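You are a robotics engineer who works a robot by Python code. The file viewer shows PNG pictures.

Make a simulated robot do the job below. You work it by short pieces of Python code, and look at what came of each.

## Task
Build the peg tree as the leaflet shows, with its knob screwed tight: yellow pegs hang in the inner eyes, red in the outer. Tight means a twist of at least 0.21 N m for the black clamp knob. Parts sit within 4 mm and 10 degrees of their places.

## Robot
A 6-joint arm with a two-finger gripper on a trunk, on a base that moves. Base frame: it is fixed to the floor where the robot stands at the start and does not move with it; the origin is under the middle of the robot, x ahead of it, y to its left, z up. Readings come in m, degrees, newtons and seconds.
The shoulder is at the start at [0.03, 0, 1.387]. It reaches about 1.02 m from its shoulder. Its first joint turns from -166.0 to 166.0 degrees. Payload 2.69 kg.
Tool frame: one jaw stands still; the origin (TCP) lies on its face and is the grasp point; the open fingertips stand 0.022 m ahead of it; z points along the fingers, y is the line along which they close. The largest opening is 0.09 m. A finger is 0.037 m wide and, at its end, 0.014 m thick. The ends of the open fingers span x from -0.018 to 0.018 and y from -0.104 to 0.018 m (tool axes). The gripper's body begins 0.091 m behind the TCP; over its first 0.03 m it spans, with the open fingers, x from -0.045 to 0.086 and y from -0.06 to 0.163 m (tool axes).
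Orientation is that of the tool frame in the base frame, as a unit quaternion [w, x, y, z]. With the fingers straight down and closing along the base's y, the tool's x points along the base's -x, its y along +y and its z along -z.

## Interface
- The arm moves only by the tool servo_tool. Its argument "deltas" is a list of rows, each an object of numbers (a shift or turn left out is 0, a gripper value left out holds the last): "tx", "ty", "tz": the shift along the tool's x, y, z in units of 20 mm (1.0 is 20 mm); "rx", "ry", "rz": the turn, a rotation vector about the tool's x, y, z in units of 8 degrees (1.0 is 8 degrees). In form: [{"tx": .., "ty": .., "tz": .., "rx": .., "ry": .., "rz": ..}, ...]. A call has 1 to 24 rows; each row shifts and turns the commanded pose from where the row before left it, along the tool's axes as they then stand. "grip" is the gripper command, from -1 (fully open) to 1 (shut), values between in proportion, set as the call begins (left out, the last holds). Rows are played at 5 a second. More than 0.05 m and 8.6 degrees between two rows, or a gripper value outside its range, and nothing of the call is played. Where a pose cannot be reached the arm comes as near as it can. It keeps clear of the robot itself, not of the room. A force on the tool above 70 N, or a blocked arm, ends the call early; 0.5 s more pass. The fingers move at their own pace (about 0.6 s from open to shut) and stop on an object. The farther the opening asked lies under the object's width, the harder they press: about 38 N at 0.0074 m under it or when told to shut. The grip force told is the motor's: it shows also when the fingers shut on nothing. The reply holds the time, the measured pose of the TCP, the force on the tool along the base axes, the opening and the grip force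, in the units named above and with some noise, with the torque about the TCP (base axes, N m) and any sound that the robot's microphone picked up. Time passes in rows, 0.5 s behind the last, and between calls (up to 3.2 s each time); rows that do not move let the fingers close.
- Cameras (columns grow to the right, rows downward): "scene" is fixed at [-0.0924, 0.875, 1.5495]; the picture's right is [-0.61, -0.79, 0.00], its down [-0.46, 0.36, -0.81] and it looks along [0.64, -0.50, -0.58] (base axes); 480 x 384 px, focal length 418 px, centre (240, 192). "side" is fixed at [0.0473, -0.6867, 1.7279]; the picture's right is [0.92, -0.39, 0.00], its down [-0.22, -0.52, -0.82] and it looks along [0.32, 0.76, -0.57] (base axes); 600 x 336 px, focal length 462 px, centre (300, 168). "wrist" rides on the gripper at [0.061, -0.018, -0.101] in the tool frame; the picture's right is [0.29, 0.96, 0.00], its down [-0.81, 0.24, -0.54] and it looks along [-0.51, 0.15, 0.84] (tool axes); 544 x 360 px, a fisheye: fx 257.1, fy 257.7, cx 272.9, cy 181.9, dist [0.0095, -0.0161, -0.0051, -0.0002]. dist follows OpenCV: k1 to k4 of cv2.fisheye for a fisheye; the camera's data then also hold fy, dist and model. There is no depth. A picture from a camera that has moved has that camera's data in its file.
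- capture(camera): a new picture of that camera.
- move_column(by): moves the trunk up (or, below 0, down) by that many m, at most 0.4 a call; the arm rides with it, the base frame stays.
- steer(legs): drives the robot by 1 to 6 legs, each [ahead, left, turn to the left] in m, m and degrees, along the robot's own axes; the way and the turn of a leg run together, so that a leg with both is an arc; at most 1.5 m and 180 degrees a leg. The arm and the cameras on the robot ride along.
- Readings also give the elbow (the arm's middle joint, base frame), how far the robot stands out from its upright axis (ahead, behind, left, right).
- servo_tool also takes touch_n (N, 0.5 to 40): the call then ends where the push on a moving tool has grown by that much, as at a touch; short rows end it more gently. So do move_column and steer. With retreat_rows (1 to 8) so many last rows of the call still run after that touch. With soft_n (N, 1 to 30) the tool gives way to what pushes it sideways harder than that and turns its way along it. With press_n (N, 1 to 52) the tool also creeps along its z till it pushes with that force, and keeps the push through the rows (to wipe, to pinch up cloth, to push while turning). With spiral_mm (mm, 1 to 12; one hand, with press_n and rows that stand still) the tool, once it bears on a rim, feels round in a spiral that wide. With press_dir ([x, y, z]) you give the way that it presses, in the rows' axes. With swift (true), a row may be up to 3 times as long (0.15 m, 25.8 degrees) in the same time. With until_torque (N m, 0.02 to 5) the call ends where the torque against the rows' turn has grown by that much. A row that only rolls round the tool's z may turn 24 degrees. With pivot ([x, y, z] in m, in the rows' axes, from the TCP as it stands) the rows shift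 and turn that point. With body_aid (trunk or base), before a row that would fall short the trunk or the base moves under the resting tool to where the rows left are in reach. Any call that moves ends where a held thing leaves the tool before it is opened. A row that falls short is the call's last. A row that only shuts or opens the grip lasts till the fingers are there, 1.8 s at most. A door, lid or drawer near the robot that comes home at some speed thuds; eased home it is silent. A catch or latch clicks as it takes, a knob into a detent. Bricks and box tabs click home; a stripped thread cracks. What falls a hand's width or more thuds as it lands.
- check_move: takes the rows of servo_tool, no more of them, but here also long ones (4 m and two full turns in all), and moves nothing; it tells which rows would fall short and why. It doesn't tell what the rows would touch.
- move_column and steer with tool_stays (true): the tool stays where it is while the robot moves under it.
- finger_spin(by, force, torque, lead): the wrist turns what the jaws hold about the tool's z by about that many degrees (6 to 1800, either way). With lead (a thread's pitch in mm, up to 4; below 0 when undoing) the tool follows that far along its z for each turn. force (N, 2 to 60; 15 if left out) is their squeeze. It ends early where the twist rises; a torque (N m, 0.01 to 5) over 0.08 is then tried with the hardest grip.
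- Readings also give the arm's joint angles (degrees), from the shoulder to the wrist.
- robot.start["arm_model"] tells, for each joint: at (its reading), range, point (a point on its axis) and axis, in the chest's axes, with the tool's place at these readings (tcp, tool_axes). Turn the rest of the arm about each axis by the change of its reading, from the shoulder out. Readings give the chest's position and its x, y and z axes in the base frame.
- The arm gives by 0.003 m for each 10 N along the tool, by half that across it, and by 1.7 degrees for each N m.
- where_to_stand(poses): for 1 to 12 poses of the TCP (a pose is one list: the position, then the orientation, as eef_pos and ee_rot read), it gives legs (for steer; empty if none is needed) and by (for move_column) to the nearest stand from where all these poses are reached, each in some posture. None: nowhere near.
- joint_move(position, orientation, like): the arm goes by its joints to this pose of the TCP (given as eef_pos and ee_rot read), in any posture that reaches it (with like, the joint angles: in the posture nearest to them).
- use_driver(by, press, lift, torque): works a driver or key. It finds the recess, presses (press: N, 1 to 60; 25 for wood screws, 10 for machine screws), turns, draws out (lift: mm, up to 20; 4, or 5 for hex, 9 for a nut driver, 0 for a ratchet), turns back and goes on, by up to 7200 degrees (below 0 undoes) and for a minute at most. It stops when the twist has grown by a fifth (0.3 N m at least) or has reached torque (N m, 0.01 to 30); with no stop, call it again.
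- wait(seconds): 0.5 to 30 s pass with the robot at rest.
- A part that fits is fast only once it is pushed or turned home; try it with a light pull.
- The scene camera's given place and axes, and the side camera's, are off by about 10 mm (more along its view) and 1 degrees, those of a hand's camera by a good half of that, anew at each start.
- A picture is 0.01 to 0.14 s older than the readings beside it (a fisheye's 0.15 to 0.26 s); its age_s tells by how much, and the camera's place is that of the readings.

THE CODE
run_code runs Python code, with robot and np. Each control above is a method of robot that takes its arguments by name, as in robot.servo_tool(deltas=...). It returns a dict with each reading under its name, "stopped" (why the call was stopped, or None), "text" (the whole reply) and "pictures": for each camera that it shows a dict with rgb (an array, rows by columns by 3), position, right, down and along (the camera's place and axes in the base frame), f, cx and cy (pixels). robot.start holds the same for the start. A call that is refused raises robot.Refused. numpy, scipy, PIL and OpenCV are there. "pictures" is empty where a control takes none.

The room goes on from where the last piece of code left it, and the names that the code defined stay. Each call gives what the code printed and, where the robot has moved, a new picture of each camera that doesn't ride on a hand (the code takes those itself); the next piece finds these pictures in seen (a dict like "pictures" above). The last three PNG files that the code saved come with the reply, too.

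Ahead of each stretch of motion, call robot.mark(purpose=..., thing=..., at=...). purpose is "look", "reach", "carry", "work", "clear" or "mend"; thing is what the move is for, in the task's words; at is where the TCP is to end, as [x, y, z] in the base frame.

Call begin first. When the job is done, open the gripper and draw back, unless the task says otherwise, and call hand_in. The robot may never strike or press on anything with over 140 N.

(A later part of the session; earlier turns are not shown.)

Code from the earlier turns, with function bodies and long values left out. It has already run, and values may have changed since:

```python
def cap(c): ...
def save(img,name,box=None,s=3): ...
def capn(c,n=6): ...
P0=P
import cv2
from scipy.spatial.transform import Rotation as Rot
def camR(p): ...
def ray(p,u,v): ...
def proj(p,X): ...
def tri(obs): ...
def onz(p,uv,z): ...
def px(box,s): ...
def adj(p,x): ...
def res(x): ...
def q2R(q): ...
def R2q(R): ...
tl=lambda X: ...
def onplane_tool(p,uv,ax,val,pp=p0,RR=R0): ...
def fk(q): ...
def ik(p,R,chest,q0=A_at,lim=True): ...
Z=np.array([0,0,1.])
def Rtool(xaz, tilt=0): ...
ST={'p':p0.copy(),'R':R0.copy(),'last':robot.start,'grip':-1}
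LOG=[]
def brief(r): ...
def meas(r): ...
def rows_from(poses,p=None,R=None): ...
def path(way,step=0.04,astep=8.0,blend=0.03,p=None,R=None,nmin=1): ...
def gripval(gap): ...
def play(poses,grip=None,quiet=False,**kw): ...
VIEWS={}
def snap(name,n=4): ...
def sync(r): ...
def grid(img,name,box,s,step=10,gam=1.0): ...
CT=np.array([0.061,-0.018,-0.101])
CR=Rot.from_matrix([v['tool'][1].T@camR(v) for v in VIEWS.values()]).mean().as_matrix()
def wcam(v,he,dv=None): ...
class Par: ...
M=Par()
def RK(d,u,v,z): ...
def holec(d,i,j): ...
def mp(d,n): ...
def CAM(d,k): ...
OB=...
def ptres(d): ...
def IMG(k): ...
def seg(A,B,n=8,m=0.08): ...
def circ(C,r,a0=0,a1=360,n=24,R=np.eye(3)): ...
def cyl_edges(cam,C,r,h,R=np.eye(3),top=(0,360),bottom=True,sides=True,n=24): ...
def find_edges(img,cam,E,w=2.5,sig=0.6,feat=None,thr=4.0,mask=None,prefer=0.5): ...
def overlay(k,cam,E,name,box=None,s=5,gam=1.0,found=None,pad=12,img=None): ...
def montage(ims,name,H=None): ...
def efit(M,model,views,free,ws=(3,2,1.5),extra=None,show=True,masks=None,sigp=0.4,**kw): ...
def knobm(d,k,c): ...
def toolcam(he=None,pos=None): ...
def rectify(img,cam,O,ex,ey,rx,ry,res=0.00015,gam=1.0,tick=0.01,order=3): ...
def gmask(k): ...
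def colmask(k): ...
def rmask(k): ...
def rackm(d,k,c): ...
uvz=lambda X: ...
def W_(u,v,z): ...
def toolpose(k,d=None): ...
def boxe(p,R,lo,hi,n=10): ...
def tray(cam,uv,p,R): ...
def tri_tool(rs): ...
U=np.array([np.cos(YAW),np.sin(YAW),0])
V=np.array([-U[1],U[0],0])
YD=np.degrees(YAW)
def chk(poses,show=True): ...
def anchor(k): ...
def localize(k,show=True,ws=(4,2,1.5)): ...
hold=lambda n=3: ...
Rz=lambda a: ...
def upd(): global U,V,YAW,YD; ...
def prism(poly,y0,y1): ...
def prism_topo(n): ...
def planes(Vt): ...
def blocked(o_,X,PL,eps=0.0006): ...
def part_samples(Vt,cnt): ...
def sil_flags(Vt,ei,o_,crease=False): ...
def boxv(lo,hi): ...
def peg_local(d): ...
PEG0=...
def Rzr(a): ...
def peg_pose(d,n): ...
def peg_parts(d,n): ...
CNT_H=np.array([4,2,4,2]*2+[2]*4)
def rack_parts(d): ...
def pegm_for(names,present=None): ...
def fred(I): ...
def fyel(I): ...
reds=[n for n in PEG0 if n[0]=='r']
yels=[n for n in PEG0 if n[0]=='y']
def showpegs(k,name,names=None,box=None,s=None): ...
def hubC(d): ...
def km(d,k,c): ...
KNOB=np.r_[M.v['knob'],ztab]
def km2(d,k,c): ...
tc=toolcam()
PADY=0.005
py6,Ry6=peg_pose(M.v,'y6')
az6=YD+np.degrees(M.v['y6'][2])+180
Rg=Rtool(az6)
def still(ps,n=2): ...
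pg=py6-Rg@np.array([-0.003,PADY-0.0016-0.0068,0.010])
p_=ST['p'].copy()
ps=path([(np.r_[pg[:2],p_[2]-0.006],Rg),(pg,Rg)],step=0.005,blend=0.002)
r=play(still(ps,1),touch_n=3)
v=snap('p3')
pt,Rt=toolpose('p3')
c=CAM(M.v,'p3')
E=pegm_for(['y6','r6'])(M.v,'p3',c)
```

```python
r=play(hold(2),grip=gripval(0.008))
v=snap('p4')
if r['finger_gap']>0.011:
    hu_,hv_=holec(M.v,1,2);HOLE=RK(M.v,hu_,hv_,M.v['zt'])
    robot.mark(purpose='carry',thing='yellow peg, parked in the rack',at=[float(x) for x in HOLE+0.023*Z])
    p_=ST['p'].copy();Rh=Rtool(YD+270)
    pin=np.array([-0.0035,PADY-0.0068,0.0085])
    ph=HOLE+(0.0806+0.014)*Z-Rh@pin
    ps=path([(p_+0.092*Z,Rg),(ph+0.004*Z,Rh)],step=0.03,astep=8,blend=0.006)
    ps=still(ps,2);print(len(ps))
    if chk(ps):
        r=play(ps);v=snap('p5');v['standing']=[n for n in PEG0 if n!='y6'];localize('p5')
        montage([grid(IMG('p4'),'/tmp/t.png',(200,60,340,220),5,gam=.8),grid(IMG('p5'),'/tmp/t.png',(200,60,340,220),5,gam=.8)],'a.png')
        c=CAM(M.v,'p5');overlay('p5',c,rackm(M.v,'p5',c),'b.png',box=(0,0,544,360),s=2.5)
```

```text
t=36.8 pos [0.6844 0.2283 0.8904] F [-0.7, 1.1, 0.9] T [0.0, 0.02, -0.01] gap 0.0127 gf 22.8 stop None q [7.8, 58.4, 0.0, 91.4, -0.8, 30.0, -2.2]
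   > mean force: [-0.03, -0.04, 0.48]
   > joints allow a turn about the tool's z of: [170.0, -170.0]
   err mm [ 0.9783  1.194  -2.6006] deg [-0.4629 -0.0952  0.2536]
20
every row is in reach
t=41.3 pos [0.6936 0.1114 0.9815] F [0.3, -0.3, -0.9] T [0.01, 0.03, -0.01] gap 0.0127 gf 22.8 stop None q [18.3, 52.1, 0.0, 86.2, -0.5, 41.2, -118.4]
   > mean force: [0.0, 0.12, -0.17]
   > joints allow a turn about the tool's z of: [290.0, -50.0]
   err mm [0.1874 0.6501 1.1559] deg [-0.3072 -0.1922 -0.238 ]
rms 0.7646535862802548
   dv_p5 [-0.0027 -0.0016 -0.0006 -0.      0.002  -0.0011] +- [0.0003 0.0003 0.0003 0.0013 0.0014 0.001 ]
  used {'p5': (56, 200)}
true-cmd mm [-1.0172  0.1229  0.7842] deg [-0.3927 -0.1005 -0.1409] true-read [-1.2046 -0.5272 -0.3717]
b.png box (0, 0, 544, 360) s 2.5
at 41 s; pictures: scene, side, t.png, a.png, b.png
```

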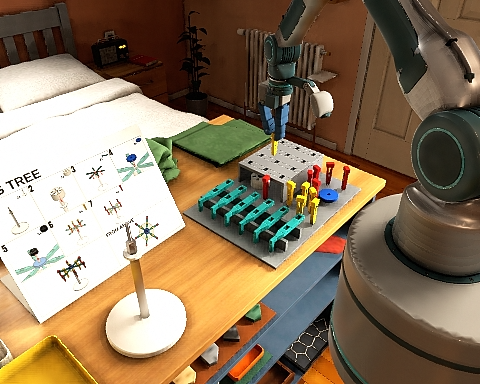

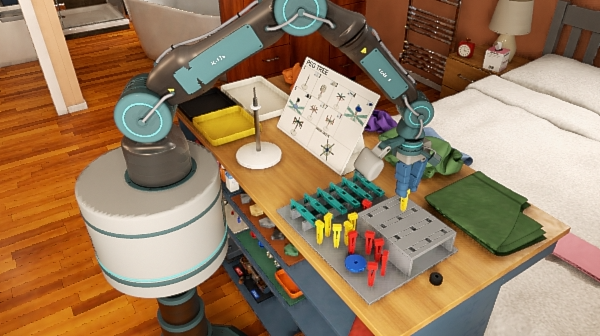

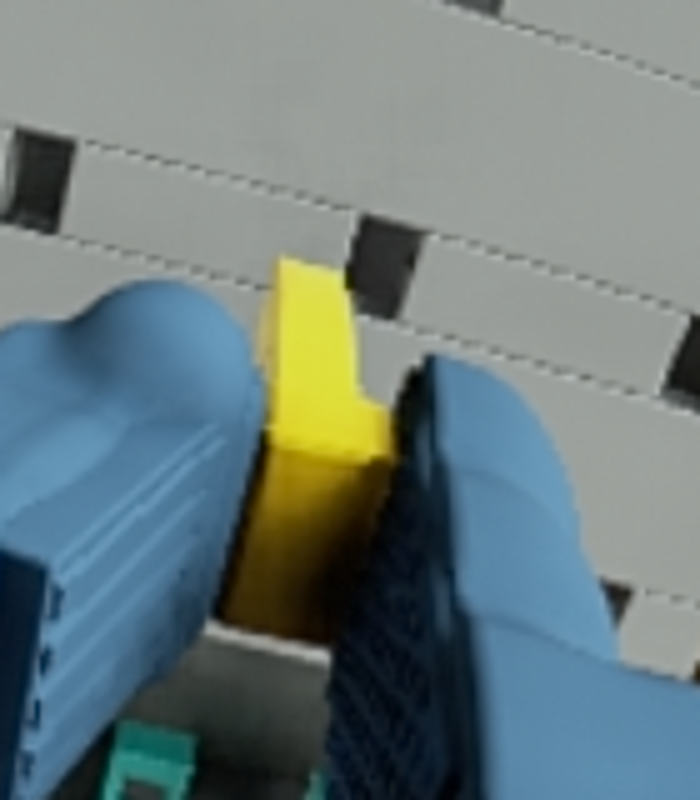

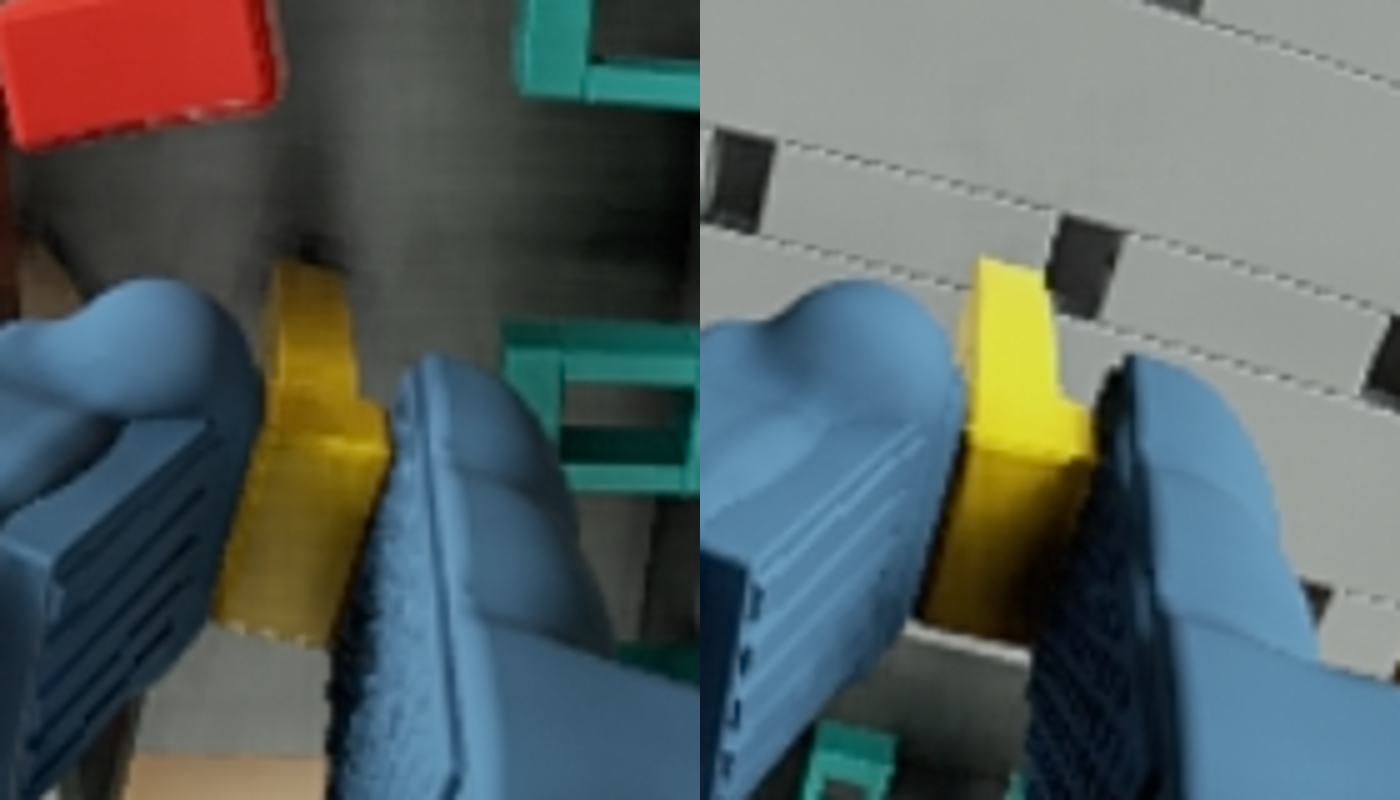

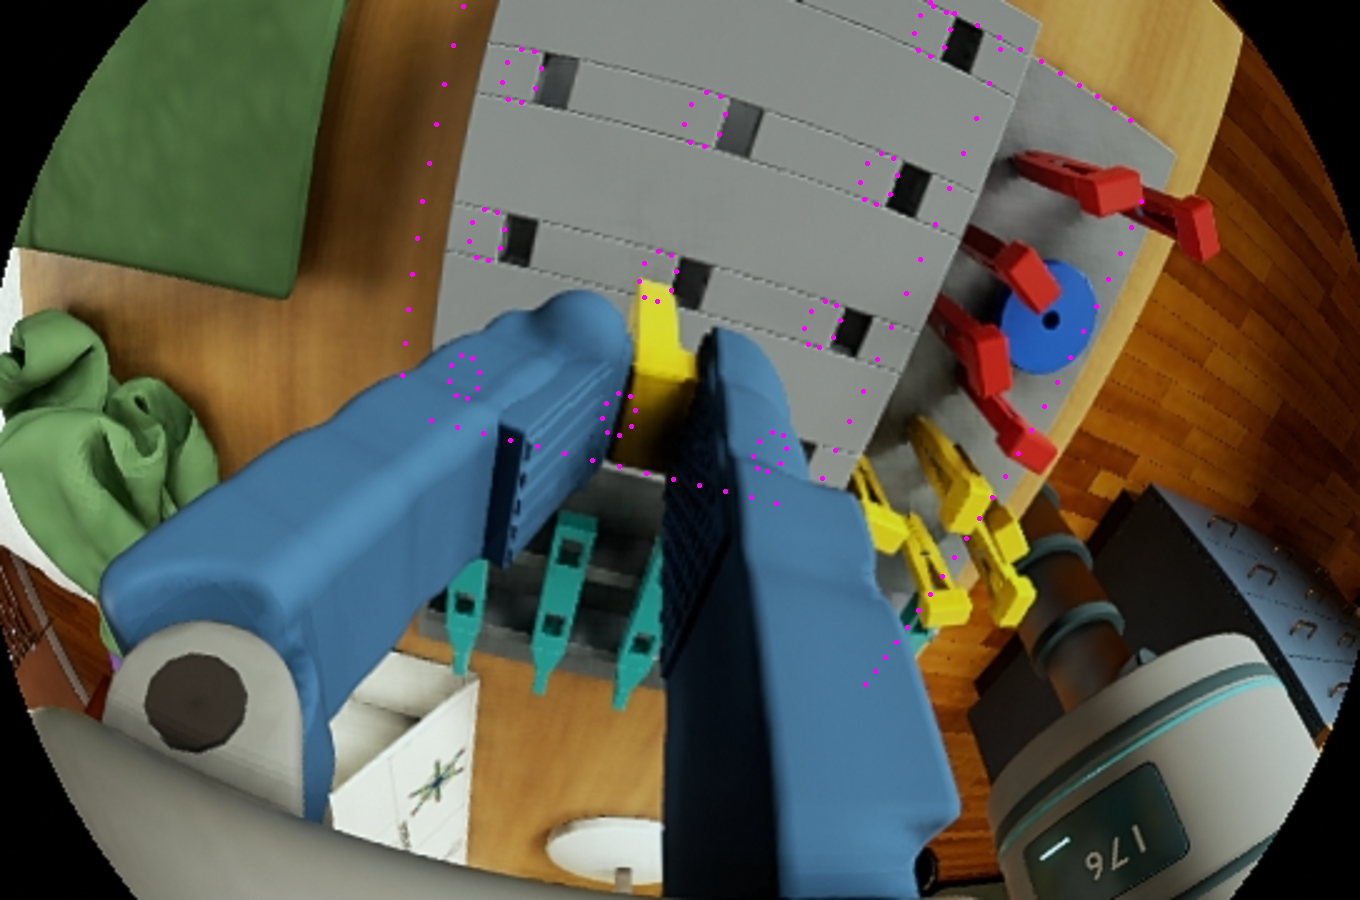

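```python
a=px((0,0),2.5)
OB['p5']={(1,2):a(692,284),(0,2):a(852,332),(2,2):a(518,240),(1,1):a(741,129),(0,1):a(909,190),(2,1):a(557,81),(0,0):a(962,44),'nr':a(1041,24)}
M.add('dv_p5',np.zeros(6),[.01]*3+[.003]*3)
M.fit(ptres,['dv_p5'])
F=efit(M,rackm,['p5'],['dv_p5'],ws=(2,1.5),masks=rmask,sigp=0.5)
vs=['start','s1','s2','k1','k2','k3','k4','k5','k6','k7','t1','p1','p2b','p3','p5']
for k in vs: M.pri['dv_'+k]=(np.zeros(6),np.array([.002]*3+[.002]*3))
F=efit(M,rackm,vs,['he','rk','zt','zm','L','pitch','hole','th','mat','mt']+['dv_'+k for k in vs],ws=(1.5,1.5),masks=rmask,extra=lambda d:ptres(d)*0.7,sigp=0.5)
print('cam in tool',CT+CR@M.v['he'][:3])
for k in vs: print(k,(toolpose(k)[0]-VIEWS[k]['tool'][0])*1000,np.degrees(Rot.from_matrix(toolpose(k)[1]@VIEWS[k]['tool'][1].T).as_rotvec()))
```

```text
rms 1.3344975676644066
   dv_p5 [ 0.0082  0.0012 -0.     -0.0005  0.0002 -0.001 ] +- [0.0007 0.0006 0.0005 0.0028 0.0029 0.0016]
rms 0.5915546714577671
   dv_p5 [ 0.0078  0.0006 -0.0009  0.0018 -0.0004 -0.0001] +- [0.0003 0.0004 0.0002 0.0018 0.0014 0.0009]
  used {'p5': (98, 200)}
rms 0.7656659651156564
   he [ 0.0024  0.0036 -0.0001 -0.0026  0.0026  0.0097] +- [0.0006 0.0006 0.0008 0.0007 0.0007 0.0009]
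   rk [ 0.6353 -0.0324  0.1887] +- [0.0004 0.0004 0.0009]
   zt 0.87367 +- 0.00043
   zm 0.80324 +- 0.00046
   L [0.1706 0.2108] +- [0.0004 0.0005]
   pitch [0.0603 0.0553] +- [0.0001 0.0001]
   hole [0.0113 0.0172] +- [0.0001 0.0001]
   th [0.0101 0.0076] +- [0.0001 0.0001]
   mat [-0.1395 -0.0071  0.1887  0.4291] +- [0.0003 0.0001 0.0006 0.0013]
   mt 0.00669 +- 0.00028
   dv_start [-0.0004  0.0013  0.0004 -0.0001  0.0003 -0.0011] +- [0.001  0.001  0.001  0.0017 0.0017 0.0013]
   dv_s1 [-0.      0.0011 -0.0015 -0.0008 -0.0008  0.0004] +- [0.0009 0.0009 0.0009 0.0016 0.0015 0.0011]
   dv_s2 [-0.0017  0.001  -0.0007  0.0006 -0.0011 -0.0002] +- [0.0008 0.0008 0.0007 0.0015 0.0014 0.0011]
   dv_k1 [-0.0002 -0.0011  0.0024  0.0019 -0.0009 -0.0003] +- [0.0006 0.0006 0.0006 0.0011 0.001  0.001 ]
   dv_k2 [ 0.0007  0.0001  0.001  -0.0005 -0.0014  0.0015] +- [0.0006 0.0006 0.0006 0.0009 0.0009 0.001 ]
   dv_k3 [ 0.0018 -0.0014  0.     -0.0021 -0.0004  0.0011] +- [0.0006 0.0006 0.0006 0.0009 0.0009 0.0011]
   dv_k4 [ 0.0012  0.0003 -0.0009  0.0014  0.0004 -0.0016] +- [0.0006 0.0006 0.0006 0.0008 0.0009 0.0011]
   dv_k5 [-0.0003 -0.0002 -0.0014 -0.0011  0.0007  0.0001] +- [0.0006 0.0006 0.0006 0.0008 0.0009 0.001 ]
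   dv_k6 [-0.0007  0.0009 -0.0019  0.0001  0.0018  0.0023] +- [0.0006 0.0006 0.0006 0.0009 0.0009 0.0011]
   dv_k7 [-0.0001 -0.0007 -0.0014  0.0009  0.0004 -0.0007] +- [0.0006 0.0006 0.0006 0.001  0.001  0.0013]
   dv_t1 [-0.001   0.      0.0004  0.0034 -0.0007  0.0001] +- [0.0007 0.0007 0.0006 0.0013 0.0015 0.001 ]
   dv_p1 [ 0.0001  0.0002 -0.0009  0.0001  0.0005  0.    ] +- [0.0007 0.0007 0.0006 0.0014 0.0016 0.001 ]
   dv_p2b [ 0.0007  0.0009  0.0002  0.0005 -0.0001  0.0006] +- [0.0006 0.0007 0.0006 0.0014 0.0015 0.0011]
   dv_p3 [-0.0006  0.0006 -0.0006  0.0008  0.002   0.0014] +- [0.0006 0.0007 0.0006 0.0013 0.0015 0.0012]
   dv_p5 [ 0.0061  0.0011 -0.0003  0.0008 -0.0021 -0.0011] +- [0.0008 0.0008 0.0006 0.0015 0.0014 0.001 ]
  used {'start': (85, 232), 's1': (162, 232), 's2': (154, 232), 'k1': (161, 232), 'k2': (162, 232), 'k3': (172, 232), 'k4': (177, 232), 'k5': (128, 200), 'k6': (168, 232), 'k7': (149, 232), 't1': (190, 232), 'p1': (122, 232), 'p2b': (87, 232), 'p3': (75, 232), 'p5': (98, 200)}
cam in tool [ 0.0588 -0.0148 -0.103 ]
start [-1.349   1.0776  0.5679] [ 0.0566 -0.0024  0.0669]
s1 [-0.3134  0.0396 -0.3198] [-0.0527  0.0015 -0.0113]
s2 [-1.3055  0.7834 -0.81  ] [ 0.0093 -0.1041 -0.0243]
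k1 [-1.2131 -0.5988  0.4578] [ 0.1071  0.037  -0.0378]
k2 [ 0.1079  0.156  -0.7859] [-0.0273  0.1362  0.266 ]
k3 [ 0.3435 -1.3548  0.4109] [-0.2502  0.0311  0.064 ]
k4 [ 0.0838 -0.908  -0.3395] [ 0.0085 -0.0414 -0.138 ]
k5 [-0.3551 -0.8072 -0.7906] [ 0.0014 -0.0024  0.0899]
k6 [-2.3802  0.9378 -1.5643] [-0.0563  0.1189  0.1383]
k7 [-2.4612  1.9084  0.6401] [0.0191 0.1218 0.3363]
t1 [-1.5916 -0.7323  0.4417] [ 0.1651  0.055  -0.0354]
p1 [-0.5345  1.6961 -0.9953] [-0.0614  0.1166  0.0038]
p2b [-0.7083  2.4993  0.662 ] [-0.0093 -0.0098  0.0039]
p3 [-1.0089  1.3399  1.0611] [ 0.1076  0.0497 -0.0118]
p5 [ 7.9369  2.2207 -0.1515] [-0.0407 -0.1446  0.0954]
at 41 s; pictures: none, as the robot has not moved
```

```python
Pn={c:capn(c,8) for c in ['scene','side']}
def shift(A,B,box):
    a_=cv2.cvtColor(A[box[1]:box[3],box[0]:box[2]].astype(np.float32),cv2.COLOR_RGB2GRAY);b_=cv2.cvtColor(B[box[1]:box[3],box[0]:box[2]].astype(np.float32),cv2.COLOR_RGB2GRAY)
    w=np.eye(2,3,dtype=np.float32);cc,w=cv2.findTransformECC(a_,b_,w,cv2.MOTION_TRANSLATION);return w[:,2],cc
print('scene arms',shift(P0['scene']['rgb'],Pn['scene']['rgb'],(195,200,300,265)),'pegs',shift(P0['scene']['rgb'],Pn['scene']['rgb'],(295,165,355,225)),'stand',shift(P0['scene']['rgb'],Pn['scene']['rgb'],(100,270,190,360)))
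print('side pegs',shift(P0['side']['rgb'],Pn['side']['rgb'],(300,225,395,300)))
print(ST['last']['text'])
v=VIEWS['p5'];pt,Rt=toolpose('p5')
def fingers(p,R): return np.vstack([boxe(p,R,(-.018,0.005,-.088),(.018,.018,.021),6),seg(p+R@[-.0035,-.002,.02],p+R@[-.0035,-.002,.089],10)])
montage([overlay('S',CAM(M.v,'S'),fingers(*x),None,s=10,img=Pn['scene']['rgb'],box=(250,90,310,170)) for x in (v['tool'],(pt,Rt))],'a.png')
montage([overlay('D',CAM(M.v,'D'),fingers(*x),None,s=10,img=Pn['side']['rgb'],box=(378,150,438,230)) for x in (v['tool'],(pt,Rt))],'b.png')
```

```text
scene arms (array([-0.0022,  0.0021], dtype=float32), 0.997818026460846) pegs (array([ 0.0155, -0.0101], dtype=float32), 0.9957138879981501) stand (array([-0.0181, -0.0285], dtype=float32), 0.9979692719419906)
side pegs (array([0.0055, 0.0867], dtype=float32), 0.9968473579961242)
time_s: 41.3
eef_pos: [0.6936, 0.1114, 0.9815]
ee_rot: [0.001, 0.77, -0.638, 0.003]
contact_force: [0.3, -0.3, -0.9]
mean force: [0.0, 0.12, -0.17]
wrist_torque: [0.01, 0.03, -0.01]
finger_gap: 0.0127
grip_force: 22.8
joint angles: [18.3, 52.1, 0.0, 86.2, -0.5, 41.2, -118.4]
elbow: [0.4215, 0.2006, 1.4736]
joints allow a turn about the tool's z of: [290.0, -50.0]
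trunk travel left (down, up): [-0.326, 0.214]
robot x, y, heading: [0.068, 0.3077, 0.3]
stands out: [0.689, 0.27, 0.27, 0.28]
chest position: [0.0712, 0.3058, 1.2565]
chest axes: [[1.0, 0.0044, -0.0037], [-0.0044, 1.0, 0.0011], [0.0037, -0.0011, 1.0]]
at 41 s; pictures: a.png, b.png
```

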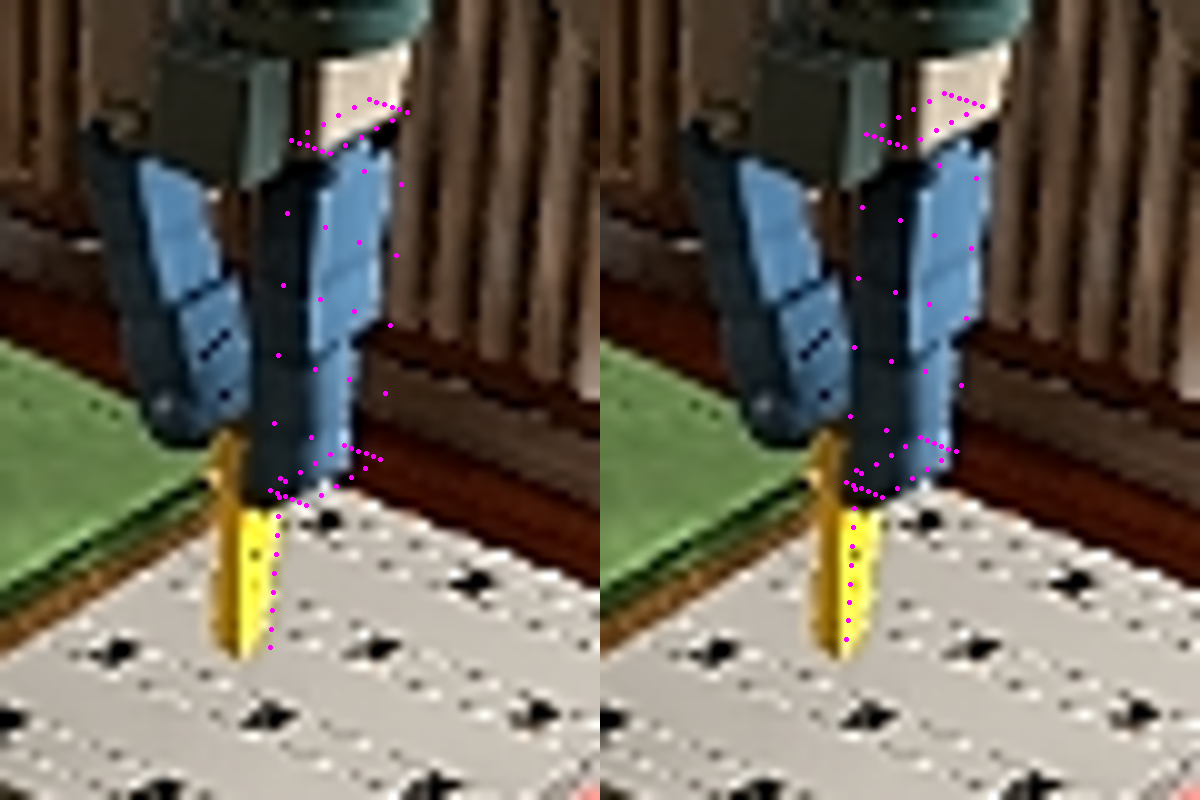

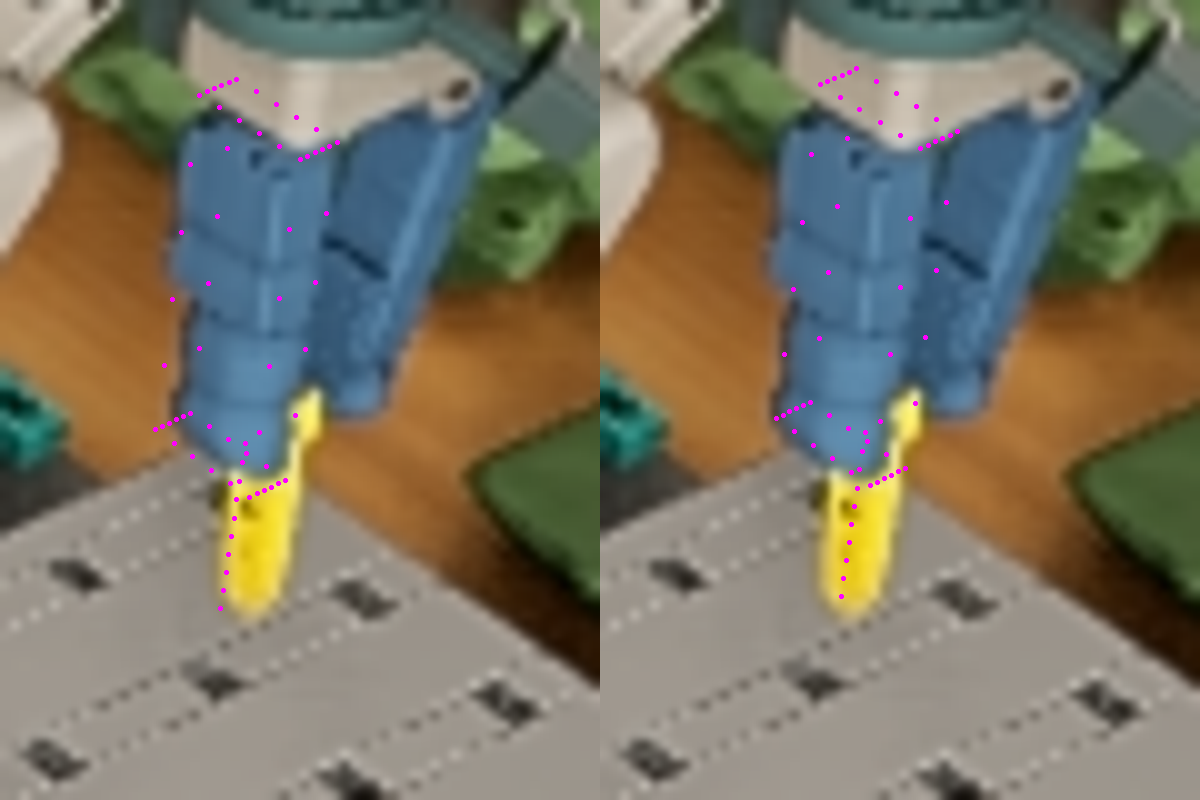

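```python
def he_extra(d):
    cp=CT+CR@d['he'][:3]
    return np.array([(cp[1]+0.0195)/0.0005,(cp[2]-(0.022-2.85*0.742*cp[0]))/0.0015])
# start from the better guess
new=np.array([0.0625,-0.019,-0.108]);old=CT+CR@M.v['he'][:3];dlt=new-old
M.v['he']=np.r_[CR.T@(new-CT),M.v['he'][3:]];M.pri['he']=(np.zeros(6),np.array([.008]*3+[.01]*3))
ws_=toolpose('s2')[1]@dlt;print(ws_)
M.v['rk']=M.v['rk']+np.r_[ws_[:2],0];M.v['zt']=M.v['zt']+ws_[2];M.v['zm']=M.v['zm']+ws_[2]
for k in vs: M.v['dv_'+k]=M.v['dv_'+k]+np.r_[ws_-toolpose(k)[1]@dlt,0,0,0]
for k in ('cS','cD'): M.v[k]=M.v[k]+np.r_[ws_,0,0,0]
for k in vs: M.pri['dv_'+k]=(np.zeros(6),np.array([.0012]*3+[.0015]*3))
def ex(d): return np.r_[ptres(d)*0.7,np.repeat(he_extra(d),4)/2]
F=efit(M,rackm,vs,['he','rk','zt','zm','L','pitch','hole','th','mat','mt','cS','cD']+['dv_'+k for k in vs],ws=(1.5,1.5),masks=rmask,extra=ex,sigp=0.5)
print('cam in tool',CT+CR@M.v['he'][:3]);upd()
for k in vs: print(k,(toolpose(k)[0]-VIEWS[k]['tool'][0])*1000,np.degrees(Rot.from_matrix(toolpose(k)[1]@VIEWS[k]['tool'][1].T).as_rotvec()))
```

```text
[-0.0037 -0.0042  0.005 ]
rms 0.759725533545174
   he [ 0.      0.0027 -0.0063 -0.0026  0.0029  0.0104] +- [0.0004 0.0004 0.001  0.0006 0.0006 0.0008]
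   rk [ 0.632  -0.0361  0.188 ] +- [0.0005 0.0006 0.0008]
   zt 0.87868 +- 0.00074
   zm 0.80827 +- 0.00077
   L [0.1705 0.2107] +- [0.0003 0.0004]
   pitch [0.0602 0.0553] +- [0.0001 0.0001]
   hole [0.0113 0.0172] +- [0.0001 0.0001]
   th [0.0101 0.0076] +- [0.0001 0.0001]
   mat [-0.1396 -0.0071  0.1885  0.4298] +- [0.0003 0.0001 0.0006 0.0015]
   mt 0.00655 +- 0.00027
   cS [ 0.0009 -0.0007  0.0008 -0.0012  0.0045 -0.0093] +- [0.005  0.0049 0.0063 0.0047 0.005  0.0032]
   cD [-0.0019 -0.0034  0.0055  0.0014  0.0053 -0.0075] +- [0.0056 0.0051 0.0058 0.0044 0.0045 0.0035]
   dv_start [-0.0002  0.0007  0.0002  0.0002  0.0004 -0.0008] +- [0.0008 0.0008 0.0008 0.0013 0.0013 0.0011]
   dv_s1 [ 0.0001  0.0006 -0.0014 -0.0008 -0.0003  0.0002] +- [0.0007 0.0007 0.0007 0.0012 0.0012 0.001 ]
   dv_s2 [-0.0015  0.0007 -0.0006  0.0003 -0.0003 -0.0001] +- [0.0006 0.0006 0.0006 0.0012 0.0012 0.0009]
   dv_k1 [-0.0006 -0.002   0.0019  0.0015 -0.0006 -0.0002] +- [0.0005 0.0004 0.0004 0.001  0.0009 0.0009]
   dv_k2 [ 0.0001  0.0002  0.001  -0.0004 -0.0013  0.0014] +- [0.0004 0.0004 0.0004 0.0008 0.0008 0.0008]
   dv_k3 [ 0.001  -0.0007  0.0005 -0.0018 -0.0004  0.0008] +- [0.0005 0.0004 0.0004 0.0008 0.0008 0.0009]
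   dv_k4 [ 0.0007  0.0013  0.0002  0.0011  0.0001 -0.0015] +- [0.0004 0.0005 0.0004 0.0007 0.0008 0.0009]
   dv_k5 [-0.0008  0.0009 -0.0003 -0.0011  0.0004  0.0001] +- [0.0004 0.0005 0.0004 0.0007 0.0008 0.0008]
   dv_k6 [ 0.0004  0.0004 -0.0008  0.      0.0014  0.0019] +- [0.0005 0.0005 0.0004 0.0008 0.0008 0.0009]
   dv_k7 [ 0.001  -0.0011 -0.0002  0.0008  0.0001 -0.0009] +- [0.0005 0.0005 0.0004 0.0009 0.0008 0.0011]
   dv_t1 [-0.0006 -0.0005  0.0006  0.0022 -0.0004 -0.0001] +- [0.0005 0.0005 0.0004 0.0011 0.0012 0.0009]
   dv_p1 [ 0.0005 -0.0006 -0.0008 -0.0001  0.0003 -0.    ] +- [0.0005 0.0006 0.0005 0.0012 0.0013 0.0009]
   dv_p2b [ 0.0011  0.0003  0.0003  0.     -0.0003  0.0003] +- [0.0005 0.0006 0.0005 0.0012 0.0013 0.001 ]
   dv_p3 [-0.0003 -0.0001 -0.0005  0.0004  0.0014  0.001 ] +- [0.0005 0.0006 0.0005 0.0011 0.0013 0.001 ]
   dv_p5 [-0.0009 -0.0001 -0.0004  0.0005 -0.0011 -0.0011] +- [0.0009 0.0006 0.0004 0.0012 0.0012 0.0009]
  used {'start': (86, 232), 's1': (163, 232), 's2': (154, 232), 'k1': (160, 232), 'k2': (162, 232), 'k3': (172, 232), 'k4': (178, 232), 'k5': (128, 200), 'k6': (166, 232), 'k7': (148, 232), 't1': (190, 232), 'p1': (121, 232), 'p2b': (87, 232), 'p3': (75, 232), 'p5': (98, 200)}
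cam in tool [ 0.0621 -0.0183 -0.1078]
start [-1.2258  0.5365  0.4212] [ 0.0718 -0.0011  0.086 ]
s1 [-0.2625 -0.4943 -0.2157] [-0.0476  0.0314 -0.0234]
s2 [-1.1871  0.4815 -0.6842] [-0.0066 -0.0592 -0.0194]
k1 [-1.5772 -1.5384 -0.0046] [ 0.0861  0.051  -0.0302]
k2 [-0.5084  0.1813 -0.7856] [-0.0229  0.1401  0.2612]
k3 [-0.4446 -0.5996  0.9594] [-0.2351  0.0271  0.0486]
k4 [-0.4618  0.0985  0.7484] [-0.0051 -0.0563 -0.1343]
k5 [-0.8367  0.2551  0.3471] [ 0.0025 -0.0194  0.0914]
k6 [-1.2104  0.48   -0.4349] [-0.0636  0.0986  0.1156]
k7 [-1.2741  1.4951  1.77  ] [0.0118 0.106  0.3237]
t1 [-1.2665 -1.3839  0.5689] [ 0.098   0.0719 -0.0446]
p1 [-0.0881  0.8592 -0.8346] [-0.0736  0.1009  0.0006]
p2b [-0.2852  1.7873  0.7895] [-0.0341 -0.0213 -0.008 ]
p3 [-0.5736  0.6029  1.1797] [ 0.0841  0.0151 -0.036 ]
p5 [ 0.8762  0.975  -0.2212] [-0.0555 -0.0873  0.096 ]
at 41 s; pictures: none, as the robot has not moved
```

```python
ztab=M.v['zm']-M.v['mt'];tc=toolcam();PADY=0.001
F=efit(M,pegm_for(reds+yels),['s1','s2','k2','k4','k5','k6','t1','p1','p2b','p5'],reds+yels+['pg','ps'],ws=(1.5,),masks=gmask,thr=8)
M.v['knob']=KNOB[:2]+ws_[:2];F=efit(M,km,['t1'],['knob','kr'],ws=(4,2,1.5));KNOB=np.r_[M.v['knob'],ztab]
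p_,R_=peg_pose(M.v,'r2')
montage([rectify(IMG(k),CAM(M.v,k),p_-0.0045*R_[:,1],R_[:,0],Z,(-0.018,0.018),(-0.088,0.005),res=0.0001,gam=.7,tick=0.005) for k in ('k2','k3','k4','k7')],'a.png')
FLIP=np.diag([1.,-1,-1])
M.add('ih',[-0.003,PADY-0.0068,0.009,0,0,0],[.003,.0015,.0015,.08,.08,.03])
def ih_pose(d): return d['ih'][:3],Rot.from_rotvec(d['ih'][3:]).as_matrix()@FLIP
def ih_tip(d): p,R=ih_pose(d);return p+R@[0,0,-d['pg'][3]]
def ih_edges(d,flag):
    p,R=ih_pose(d);out=[];parts=[v@R.T+p for v in peg_local(d)]
    for j,(Vt,cnt) in enumerate(zip(parts,(CNT_H*2,np.array([5,4,2,0,2,4,5,0]*2+[0,0,4,4,4,4,0,0])))):
        e,ei=part_samples(Vt,cnt)
        if flag:
            f=sil_flags(Vt,ei,tc['position'])&~blocked(tc['position'],e[:,:3],[planes(v) for v in parts])
            dv=e[:,:3]-tc['position'];nn=np.cross(dv,e[:,3:6]);nn/=np.linalg.norm(nn,axis=1,keepdims=True);nn*=np.sign(np.sum(nn*(e[:,:3]-Vt.mean(0)),1))[:,None]
            f&=~blocked(tc['position'],tc['position']+(e[:,:3]+0.0006*nn-tc['position'])*3,[planes(v) for v in parts])
            e=np.c_[e,f]
        out.append(e)
    return np.vstack(out)
def to_world(E,p,R): E=E.copy();E[:,:3]=E[:,:3]@R.T+p;E[:,3:6]=E[:,3:6]@R.T;return E
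def ihm(d,k,c): return to_world(ih_edges(d,d is M.v),*toolpose(k))
F=efit(M,ihm,['p5'],['ih'],ws=(4,2.5,1.5),thr=6);print('tip',ih_tip(M.v),np.degrees(M.v['ih'][3:]))
c=CAM(M.v,'p5');E=ihm(M.v,'p5',c)
overlay('p5',c,np.vstack([E[E[:,6]>0,:6],rackm(M.v,'p5',c)]),'b.png',box=(230,90,305,200),s=10,gam=.8)
```

```text
rms 0.9478836281439208
   r1 [-0.1001  0.0351 -0.6893] +- [0.0001 0.0001 0.0092]
   r2 [-0.0495  0.0437  0.7008] +- [0.0001 0.0001 0.0098]
   r3 [-0.0301  0.0888 -0.3849] +- [0.0001 0.0001 0.0142]
   r4 [-0.0301  0.1244 -0.9264] +- [0.0001 0.0001 0.0115]
   r5 [-0.0681  0.1525 -0.1625] +- [0.0001 0.0001 0.0138]
   r6 [0.0505 0.23   1.7406] +- [0.0001 0.0001 0.008 ]
   y4 [-0.0546  0.1865  1.5982] +- [0.0001 0.0001 0.0165]
   y3 [-0.0854  0.1971 -0.6003] +- [0.0001 0.0002 0.0263]
   y1 [-0.1161  0.2343  1.6809] +- [0.0001 0.0002 0.0144]
   y2 [-0.0789  0.2455  0.3464] +- [0.0001 0.0002 0.0366]
   y5 [-0.0202  0.2078 -0.2141] +- [0.0001 0.0002 0.024 ]
   y6 [ 0.0977  0.2416 -0.2735] +- [0.0001 0.0001 0.0087]
   pg [0.0231 0.0133 0.013  0.0802] +- [0.0001 0.0001 0.0001 0.0001]
   ps [0.0159 0.0094 0.0122 0.0053] +- [0.0001 0.0001 0.0002 0.0003]
  used {'s1': (276, 816), 's2': (261, 816), 'k2': (76, 816), 'k4': (91, 816), 'k5': (54, 816), 'k6': (75, 816), 't1': (53, 816), 'p1': (37, 816), 'p2b': (39, 816), 'p5': (181, 816)}
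rms 0.5205099620009463
   knob [ 0.6962 -0.0705] +- [0.0001 0.0001]
   kr 0.01716 +- 8e-05
  used {'t1': (30, 30)}
rms 1.1324804032563085
   ih [-0.004  -0.0048  0.0092  0.0385  0.0335  0.0076] +- [0.0006 0.0001 0.0008 0.0027 0.0052 0.0101]
  used {'p5': (39, 124)}
tip [-0.0014 -0.0078  0.0893] [2.2078 1.9218 0.4375]
b.png box (230, 90, 305, 200) s 10
at 41 s; pictures: a.png, b.png
```

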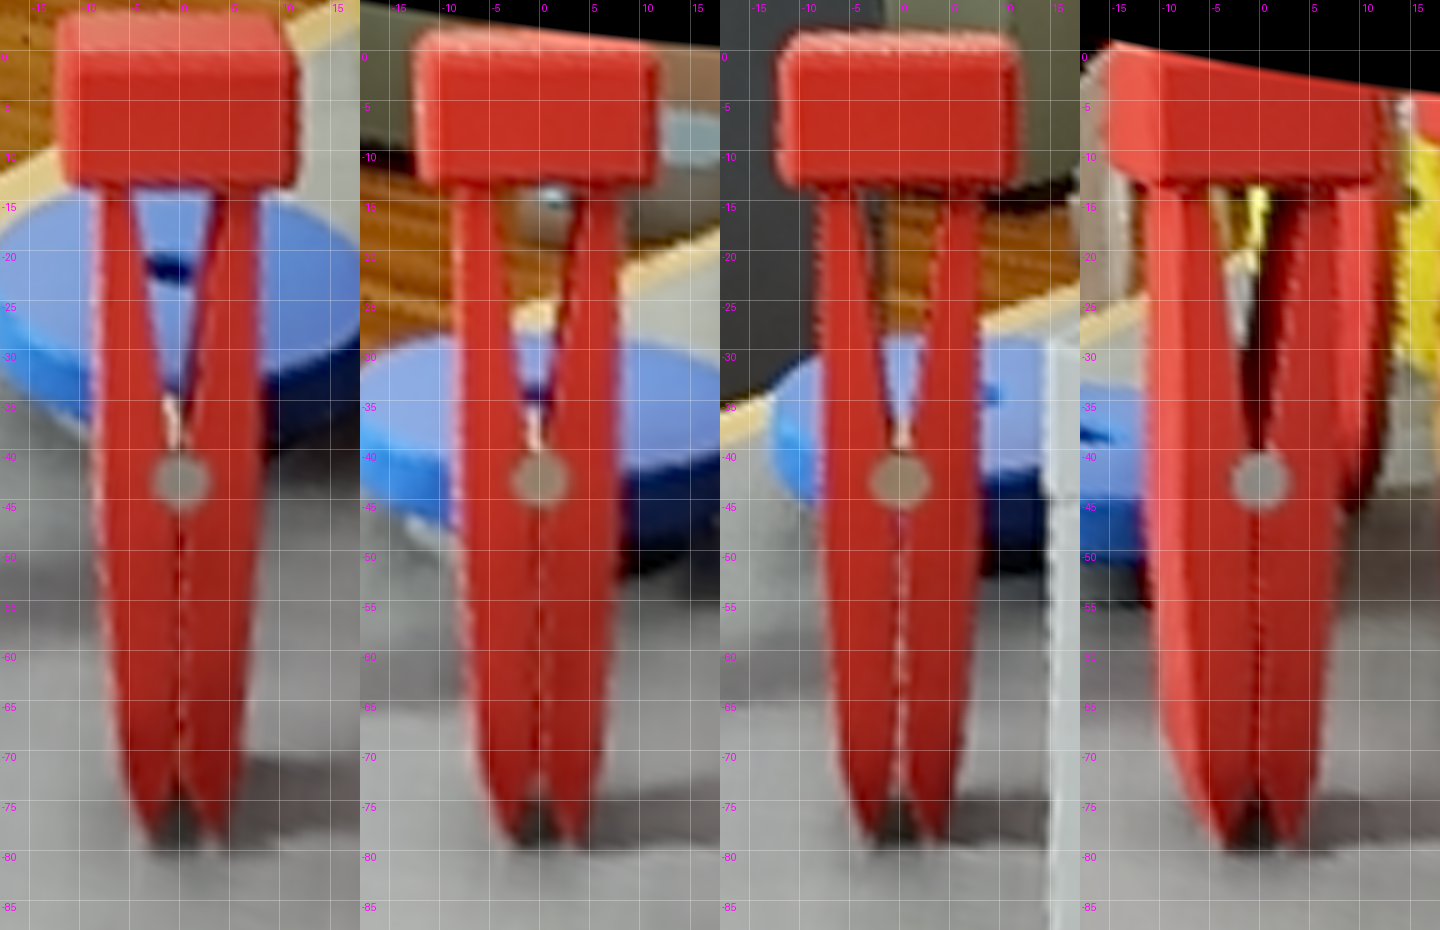

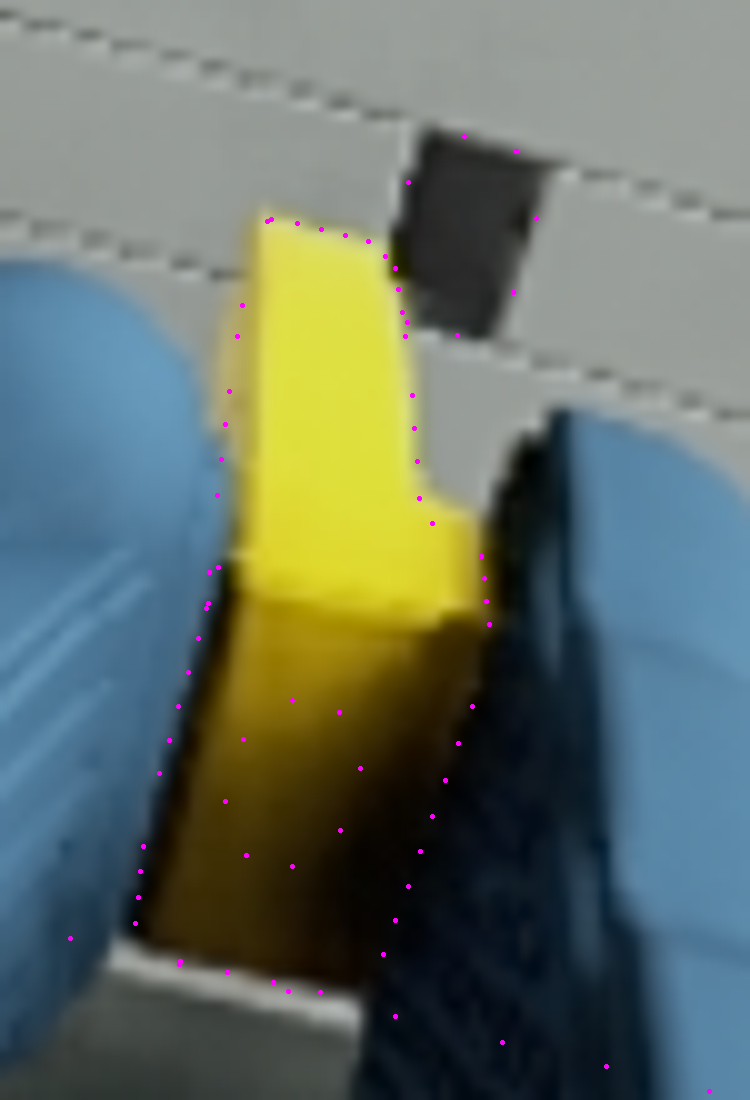

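```python
def peg_local(d):
    w,t,h,H=d['pg'];sw,st=d['ps'][:2]
    pr=[(sw/2,-h),(sw/2,-0.045),(0.0062,-H+0.010),(0.0049,-H+0.004),(0.0031,-H)]
    return [boxv((-w/2,-t/2,-h),(w/2,t/2,0)),prism([(-x,z) for x,z in pr]+pr[::-1],-st/2,st/2)]
CNT_S=np.array([4,3,1,0,0,0,1,3,4,0]*2+[0,0,0,0,2,2,0,0,0,0])
CNT_SI=np.array([5,4,1,1,0,1,1,4,5,0]*2+[0,0,4,4,4,4,4,4,0,0])
def ih_edges(d,flag):
    p,R=ih_pose(d);out=[];parts=[v@R.T+p for v in peg_local(d)];o_=tc['position']
    for j,(Vt,cnt) in enumerate(zip(parts,(CNT_H*2,CNT_SI))):
        e,ei=part_samples(Vt,cnt)
        if flag:
            f=sil_flags(Vt,ei,o_)&~blocked(o_,e[:,:3],[planes(v) for v in parts])
            dv=e[:,:3]-o_;nn=np.cross(dv,e[:,3:6]);nn/=np.linalg.norm(nn,axis=1,keepdims=True);nn*=np.sign(np.sum(nn*(e[:,:3]-Vt.mean(0)),1))[:,None]
            f&=~blocked(o_,o_+(e[:,:3]+0.0006*nn-o_)*3,[planes(v) for v in parts])
            e=np.c_[e,f]
        out.append(e)
    return np.vstack(out)
M.v['ps']=np.array([0.0158,0.0092,0.012,0.006])
M.add('ih',M.v['ih'],[.002,.0005,.001,.08,.02,.02],[-0.0035,PADY-0.006,0.0085,0,0,0])
F=efit(M,ihm,['p5'],['ih'],ws=(2,1.5),thr=6);print('tip',ih_tip(M.v),np.degrees(M.v['ih'][3:]))
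CH={'p':ST['p'].copy(),'R':ST['R'].copy()}
_rows_from=rows_from
def play(poses,grip=None,quiet=False,**kw):
    r=None
    nch=int(np.ceil(len(poses)/24));sz=int(np.ceil(len(poses)/nch))
    for i in range(0,len(poses),sz):
        ch=poses[i:i+sz];a=dict(deltas=rows_from(ch),**kw)
        if grip is not None: a['grip']=grip;ST['grip']=grip
        p0_,R0_=ST['p'],ST['R'];m0=meas(ST['last'])
        r=robot.servo_tool(**a);ST['last']=r;LOG.append(r['text'])
        if r['stopped'] or any(k in kw for k in('press_n','soft_n')) or 'out of reach' in r['text']:
            m1=meas(r);ST['p']=p0_+m1[0]-m0[0];ST['R']=m1[1]@m0[1].T@R0_
        else: ST['p'],ST['R']=ch[-1]
        CH['p']=CH['p']+CH['R']@R0_.T@(ST['p']-p0_);CH['R']=CH['R']@R0_.T@ST['R']
        if r['stopped'] or 'out of reach' in r['text']: break
    if not quiet:
        brief(r);pm,Rm=meas(r);print('   read-chain mm',np.round((pm-CH['p'])*1000,1),'deg',np.round(np.degrees(Rot.from_matrix(Rm@CH['R'].T).as_rotvec()),2))
    return r
def report(k):
    pt,Rt=toolpose(k);print('   vis-chain mm',np.round((pt-CH['p'])*1000,2),'deg',np.round(np.degrees(Rot.from_matrix(Rt@CH['R'].T).as_rotvec()),2),' vis-aim',np.round((pt-ST['p'])*1000,2))
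report('p5');anchor('p5')
HOLE=RK(M.v,*holec(M.v,1,2),M.v['zt'])
def peg_tool_target(tip,az):
    p,R=ih_pose(M.v);Rp=Rzr(np.radians(az));Rt=Rp@R.T
    return tip-Rt@ih_tip(M.v),Rt
ph,Rh=peg_tool_target(HOLE+0.003*Z,YD+270)
print(ph-ST['p'])
r=play(still(path([(ph,Rh)],step=0.006,astep=1.5),2))
v=snap('p6');v['standing']=[n for n in PEG0 if n!='y6'];localize('p6',show=False);report('p6')
pt,Rt=toolpose('p6');e=pt+Rt@ih_tip(M.v)-HOLE;print('tip-hole',e@U,e@V,e[2])
c=CAM(M.v,'p6');E=ihm(M.v,'p6',c)
overlay('p6',c,np.vstack([E[E[:,6]>0,:6],rackm(M.v,'p6',c)]),'b.png',box=(230,90,305,200),s=10,gam=.8)
```

```text
rms 1.0274311309097968
   ih [-0.0036 -0.0049  0.0087  0.035   0.0277  0.0027] +- [0.0005 0.0001 0.0007 0.0027 0.0043 0.009 ]
  used {'p5': (38, 132)}
tip [-0.0014 -0.0077  0.0888] [2.0055 1.5882 0.1522]
   vis-chain mm [1.06 1.63 0.93] deg [-0.36 -0.28 -0.14]  vis-aim [1.06 1.63 0.93]
[-0.0073 -0.0066 -0.0107]
t=42.7 pos [0.6888 0.1045 0.9694] F [0.1, -0.1, 0.4] T [0.01, 0.02, 0.01] gap 0.0127 gf 23.1 stop None q [19.2, 54.3, 0.0, 83.7, 0.3, 44.6, -120.4]
   > mean force: [0.3, 0.03, -0.14]
   > joints allow a turn about the tool's z of: [290.0, -50.0]
   read-chain mm [ 2.7  0.3 -0.3] deg [-0.4   0.08  0.22]
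true-cmd mm [ 1.7449 -0.5079 -1.0021] deg [0.1015 0.1393 0.2458] true-read [0.1045 0.7667 0.2069]
   vis-chain mm [ 2.84  1.07 -0.06] deg [-0.26 -0.14  0.1 ]  vis-aim [ 1.74 -0.51 -1.  ]
tip-hole 0.0014192445991877574 -0.0006108398552480043 0.001997475936096005
b.png box (230, 90, 305, 200) s 10
at 43 s; pictures: scene, side, b.png
```

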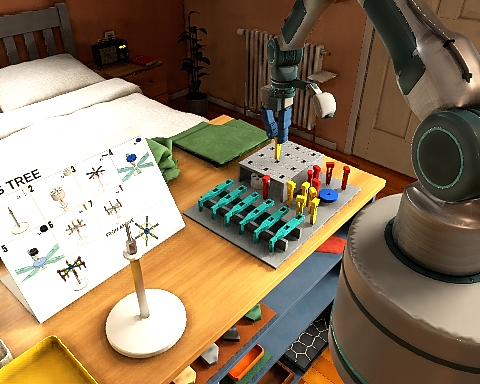

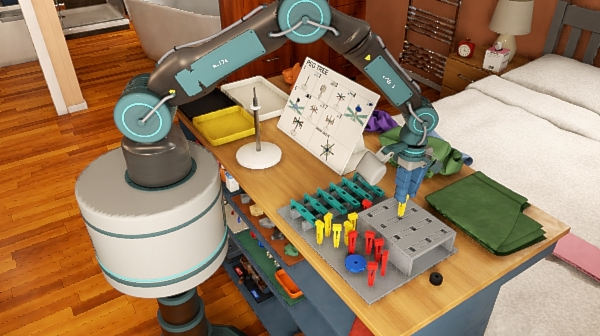

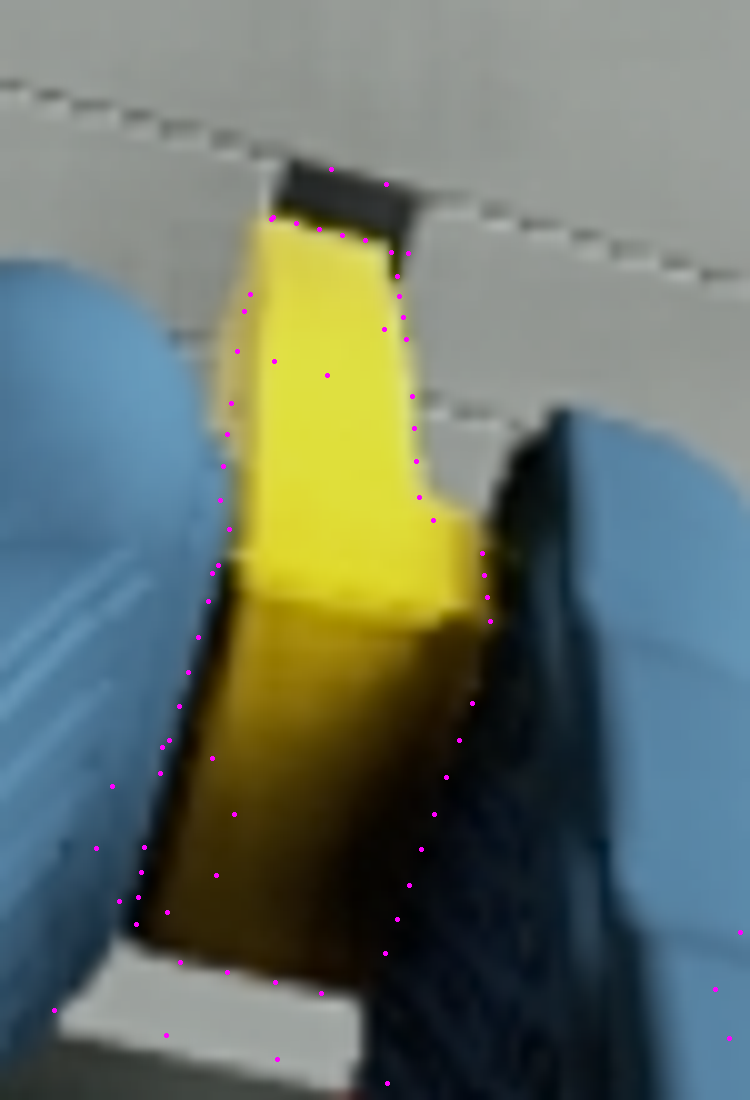

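```python
anchor('p6')
ph,Rh=peg_tool_target(HOLE,YD+270);Rh=ST['R'].copy();ph=HOLE-Rh@ih_tip(M.v)
zs=[0.0017,0.0012,0,-0.0015,-0.003,-0.005,-0.009,-0.014,-0.019,-0.024,-0.029,-0.034,-0.039,-0.044,-0.049,-0.054,-0.059,-0.063,-0.0655,-0.067]
r=play([(ph+z*Z,Rh) for z in zs],touch_n=3)
v=snap('p7');v['standing']=[n for n in PEG0 if n!='y6'];localize('p7',show=False);report('p7')
pt,Rt=toolpose('p7');e=pt+Rt@ih_tip(M.v)-HOLE;print('tip-hole',e@U,e@V,e[2])
c=CAM(M.v,'p7');E=ihm(M.v,'p7',c)
overlay('p7',c,np.vstack([E[E[:,6]>0,:6],rackm(M.v,'p7',c)]),'b.png',box=(180,60,355,220),s=6,gam=.8)
```

```text
t=46.0 pos [0.6863 0.1063 0.9308] F [0.2, 1.6, 0.4] T [0.07, 0.04, -0.01] gap 0.0127 gf 22.8 stop stopped in row 14: the force on the tool changed by as much as was asked; the commanded pose now lies on the row's line, as far along as the tool got q [19.2, 57.9, 0.0, 83.2, 0.5, 41.5, -120.5]
   > joints allow a turn about the tool's z of: [290.0, -50.0]
   > stopped in row 14: the force on the tool changed by as much as was asked; the commanded pose now lies on the row's line, as far along as the tool got
   read-chain mm [ 2.8  0.1 -0.3] deg [-0.4   0.08  0.22]
true-cmd mm [0.5121 0.4398 0.5913] deg [-0.0676  0.1846  0.0568] true-read [0.6166 1.2065 0.7981]
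   vis-chain mm [3.45 1.33 0.51] deg [-0.33  0.04  0.16]  vis-aim [0.51 0.44 0.59]
tip-hole -0.000397604985765743 0.0021658124016075185 -0.03601492391736394
b.png box (180, 60, 355, 220) s 6
at 46 s; pictures: scene, side, b.png
```

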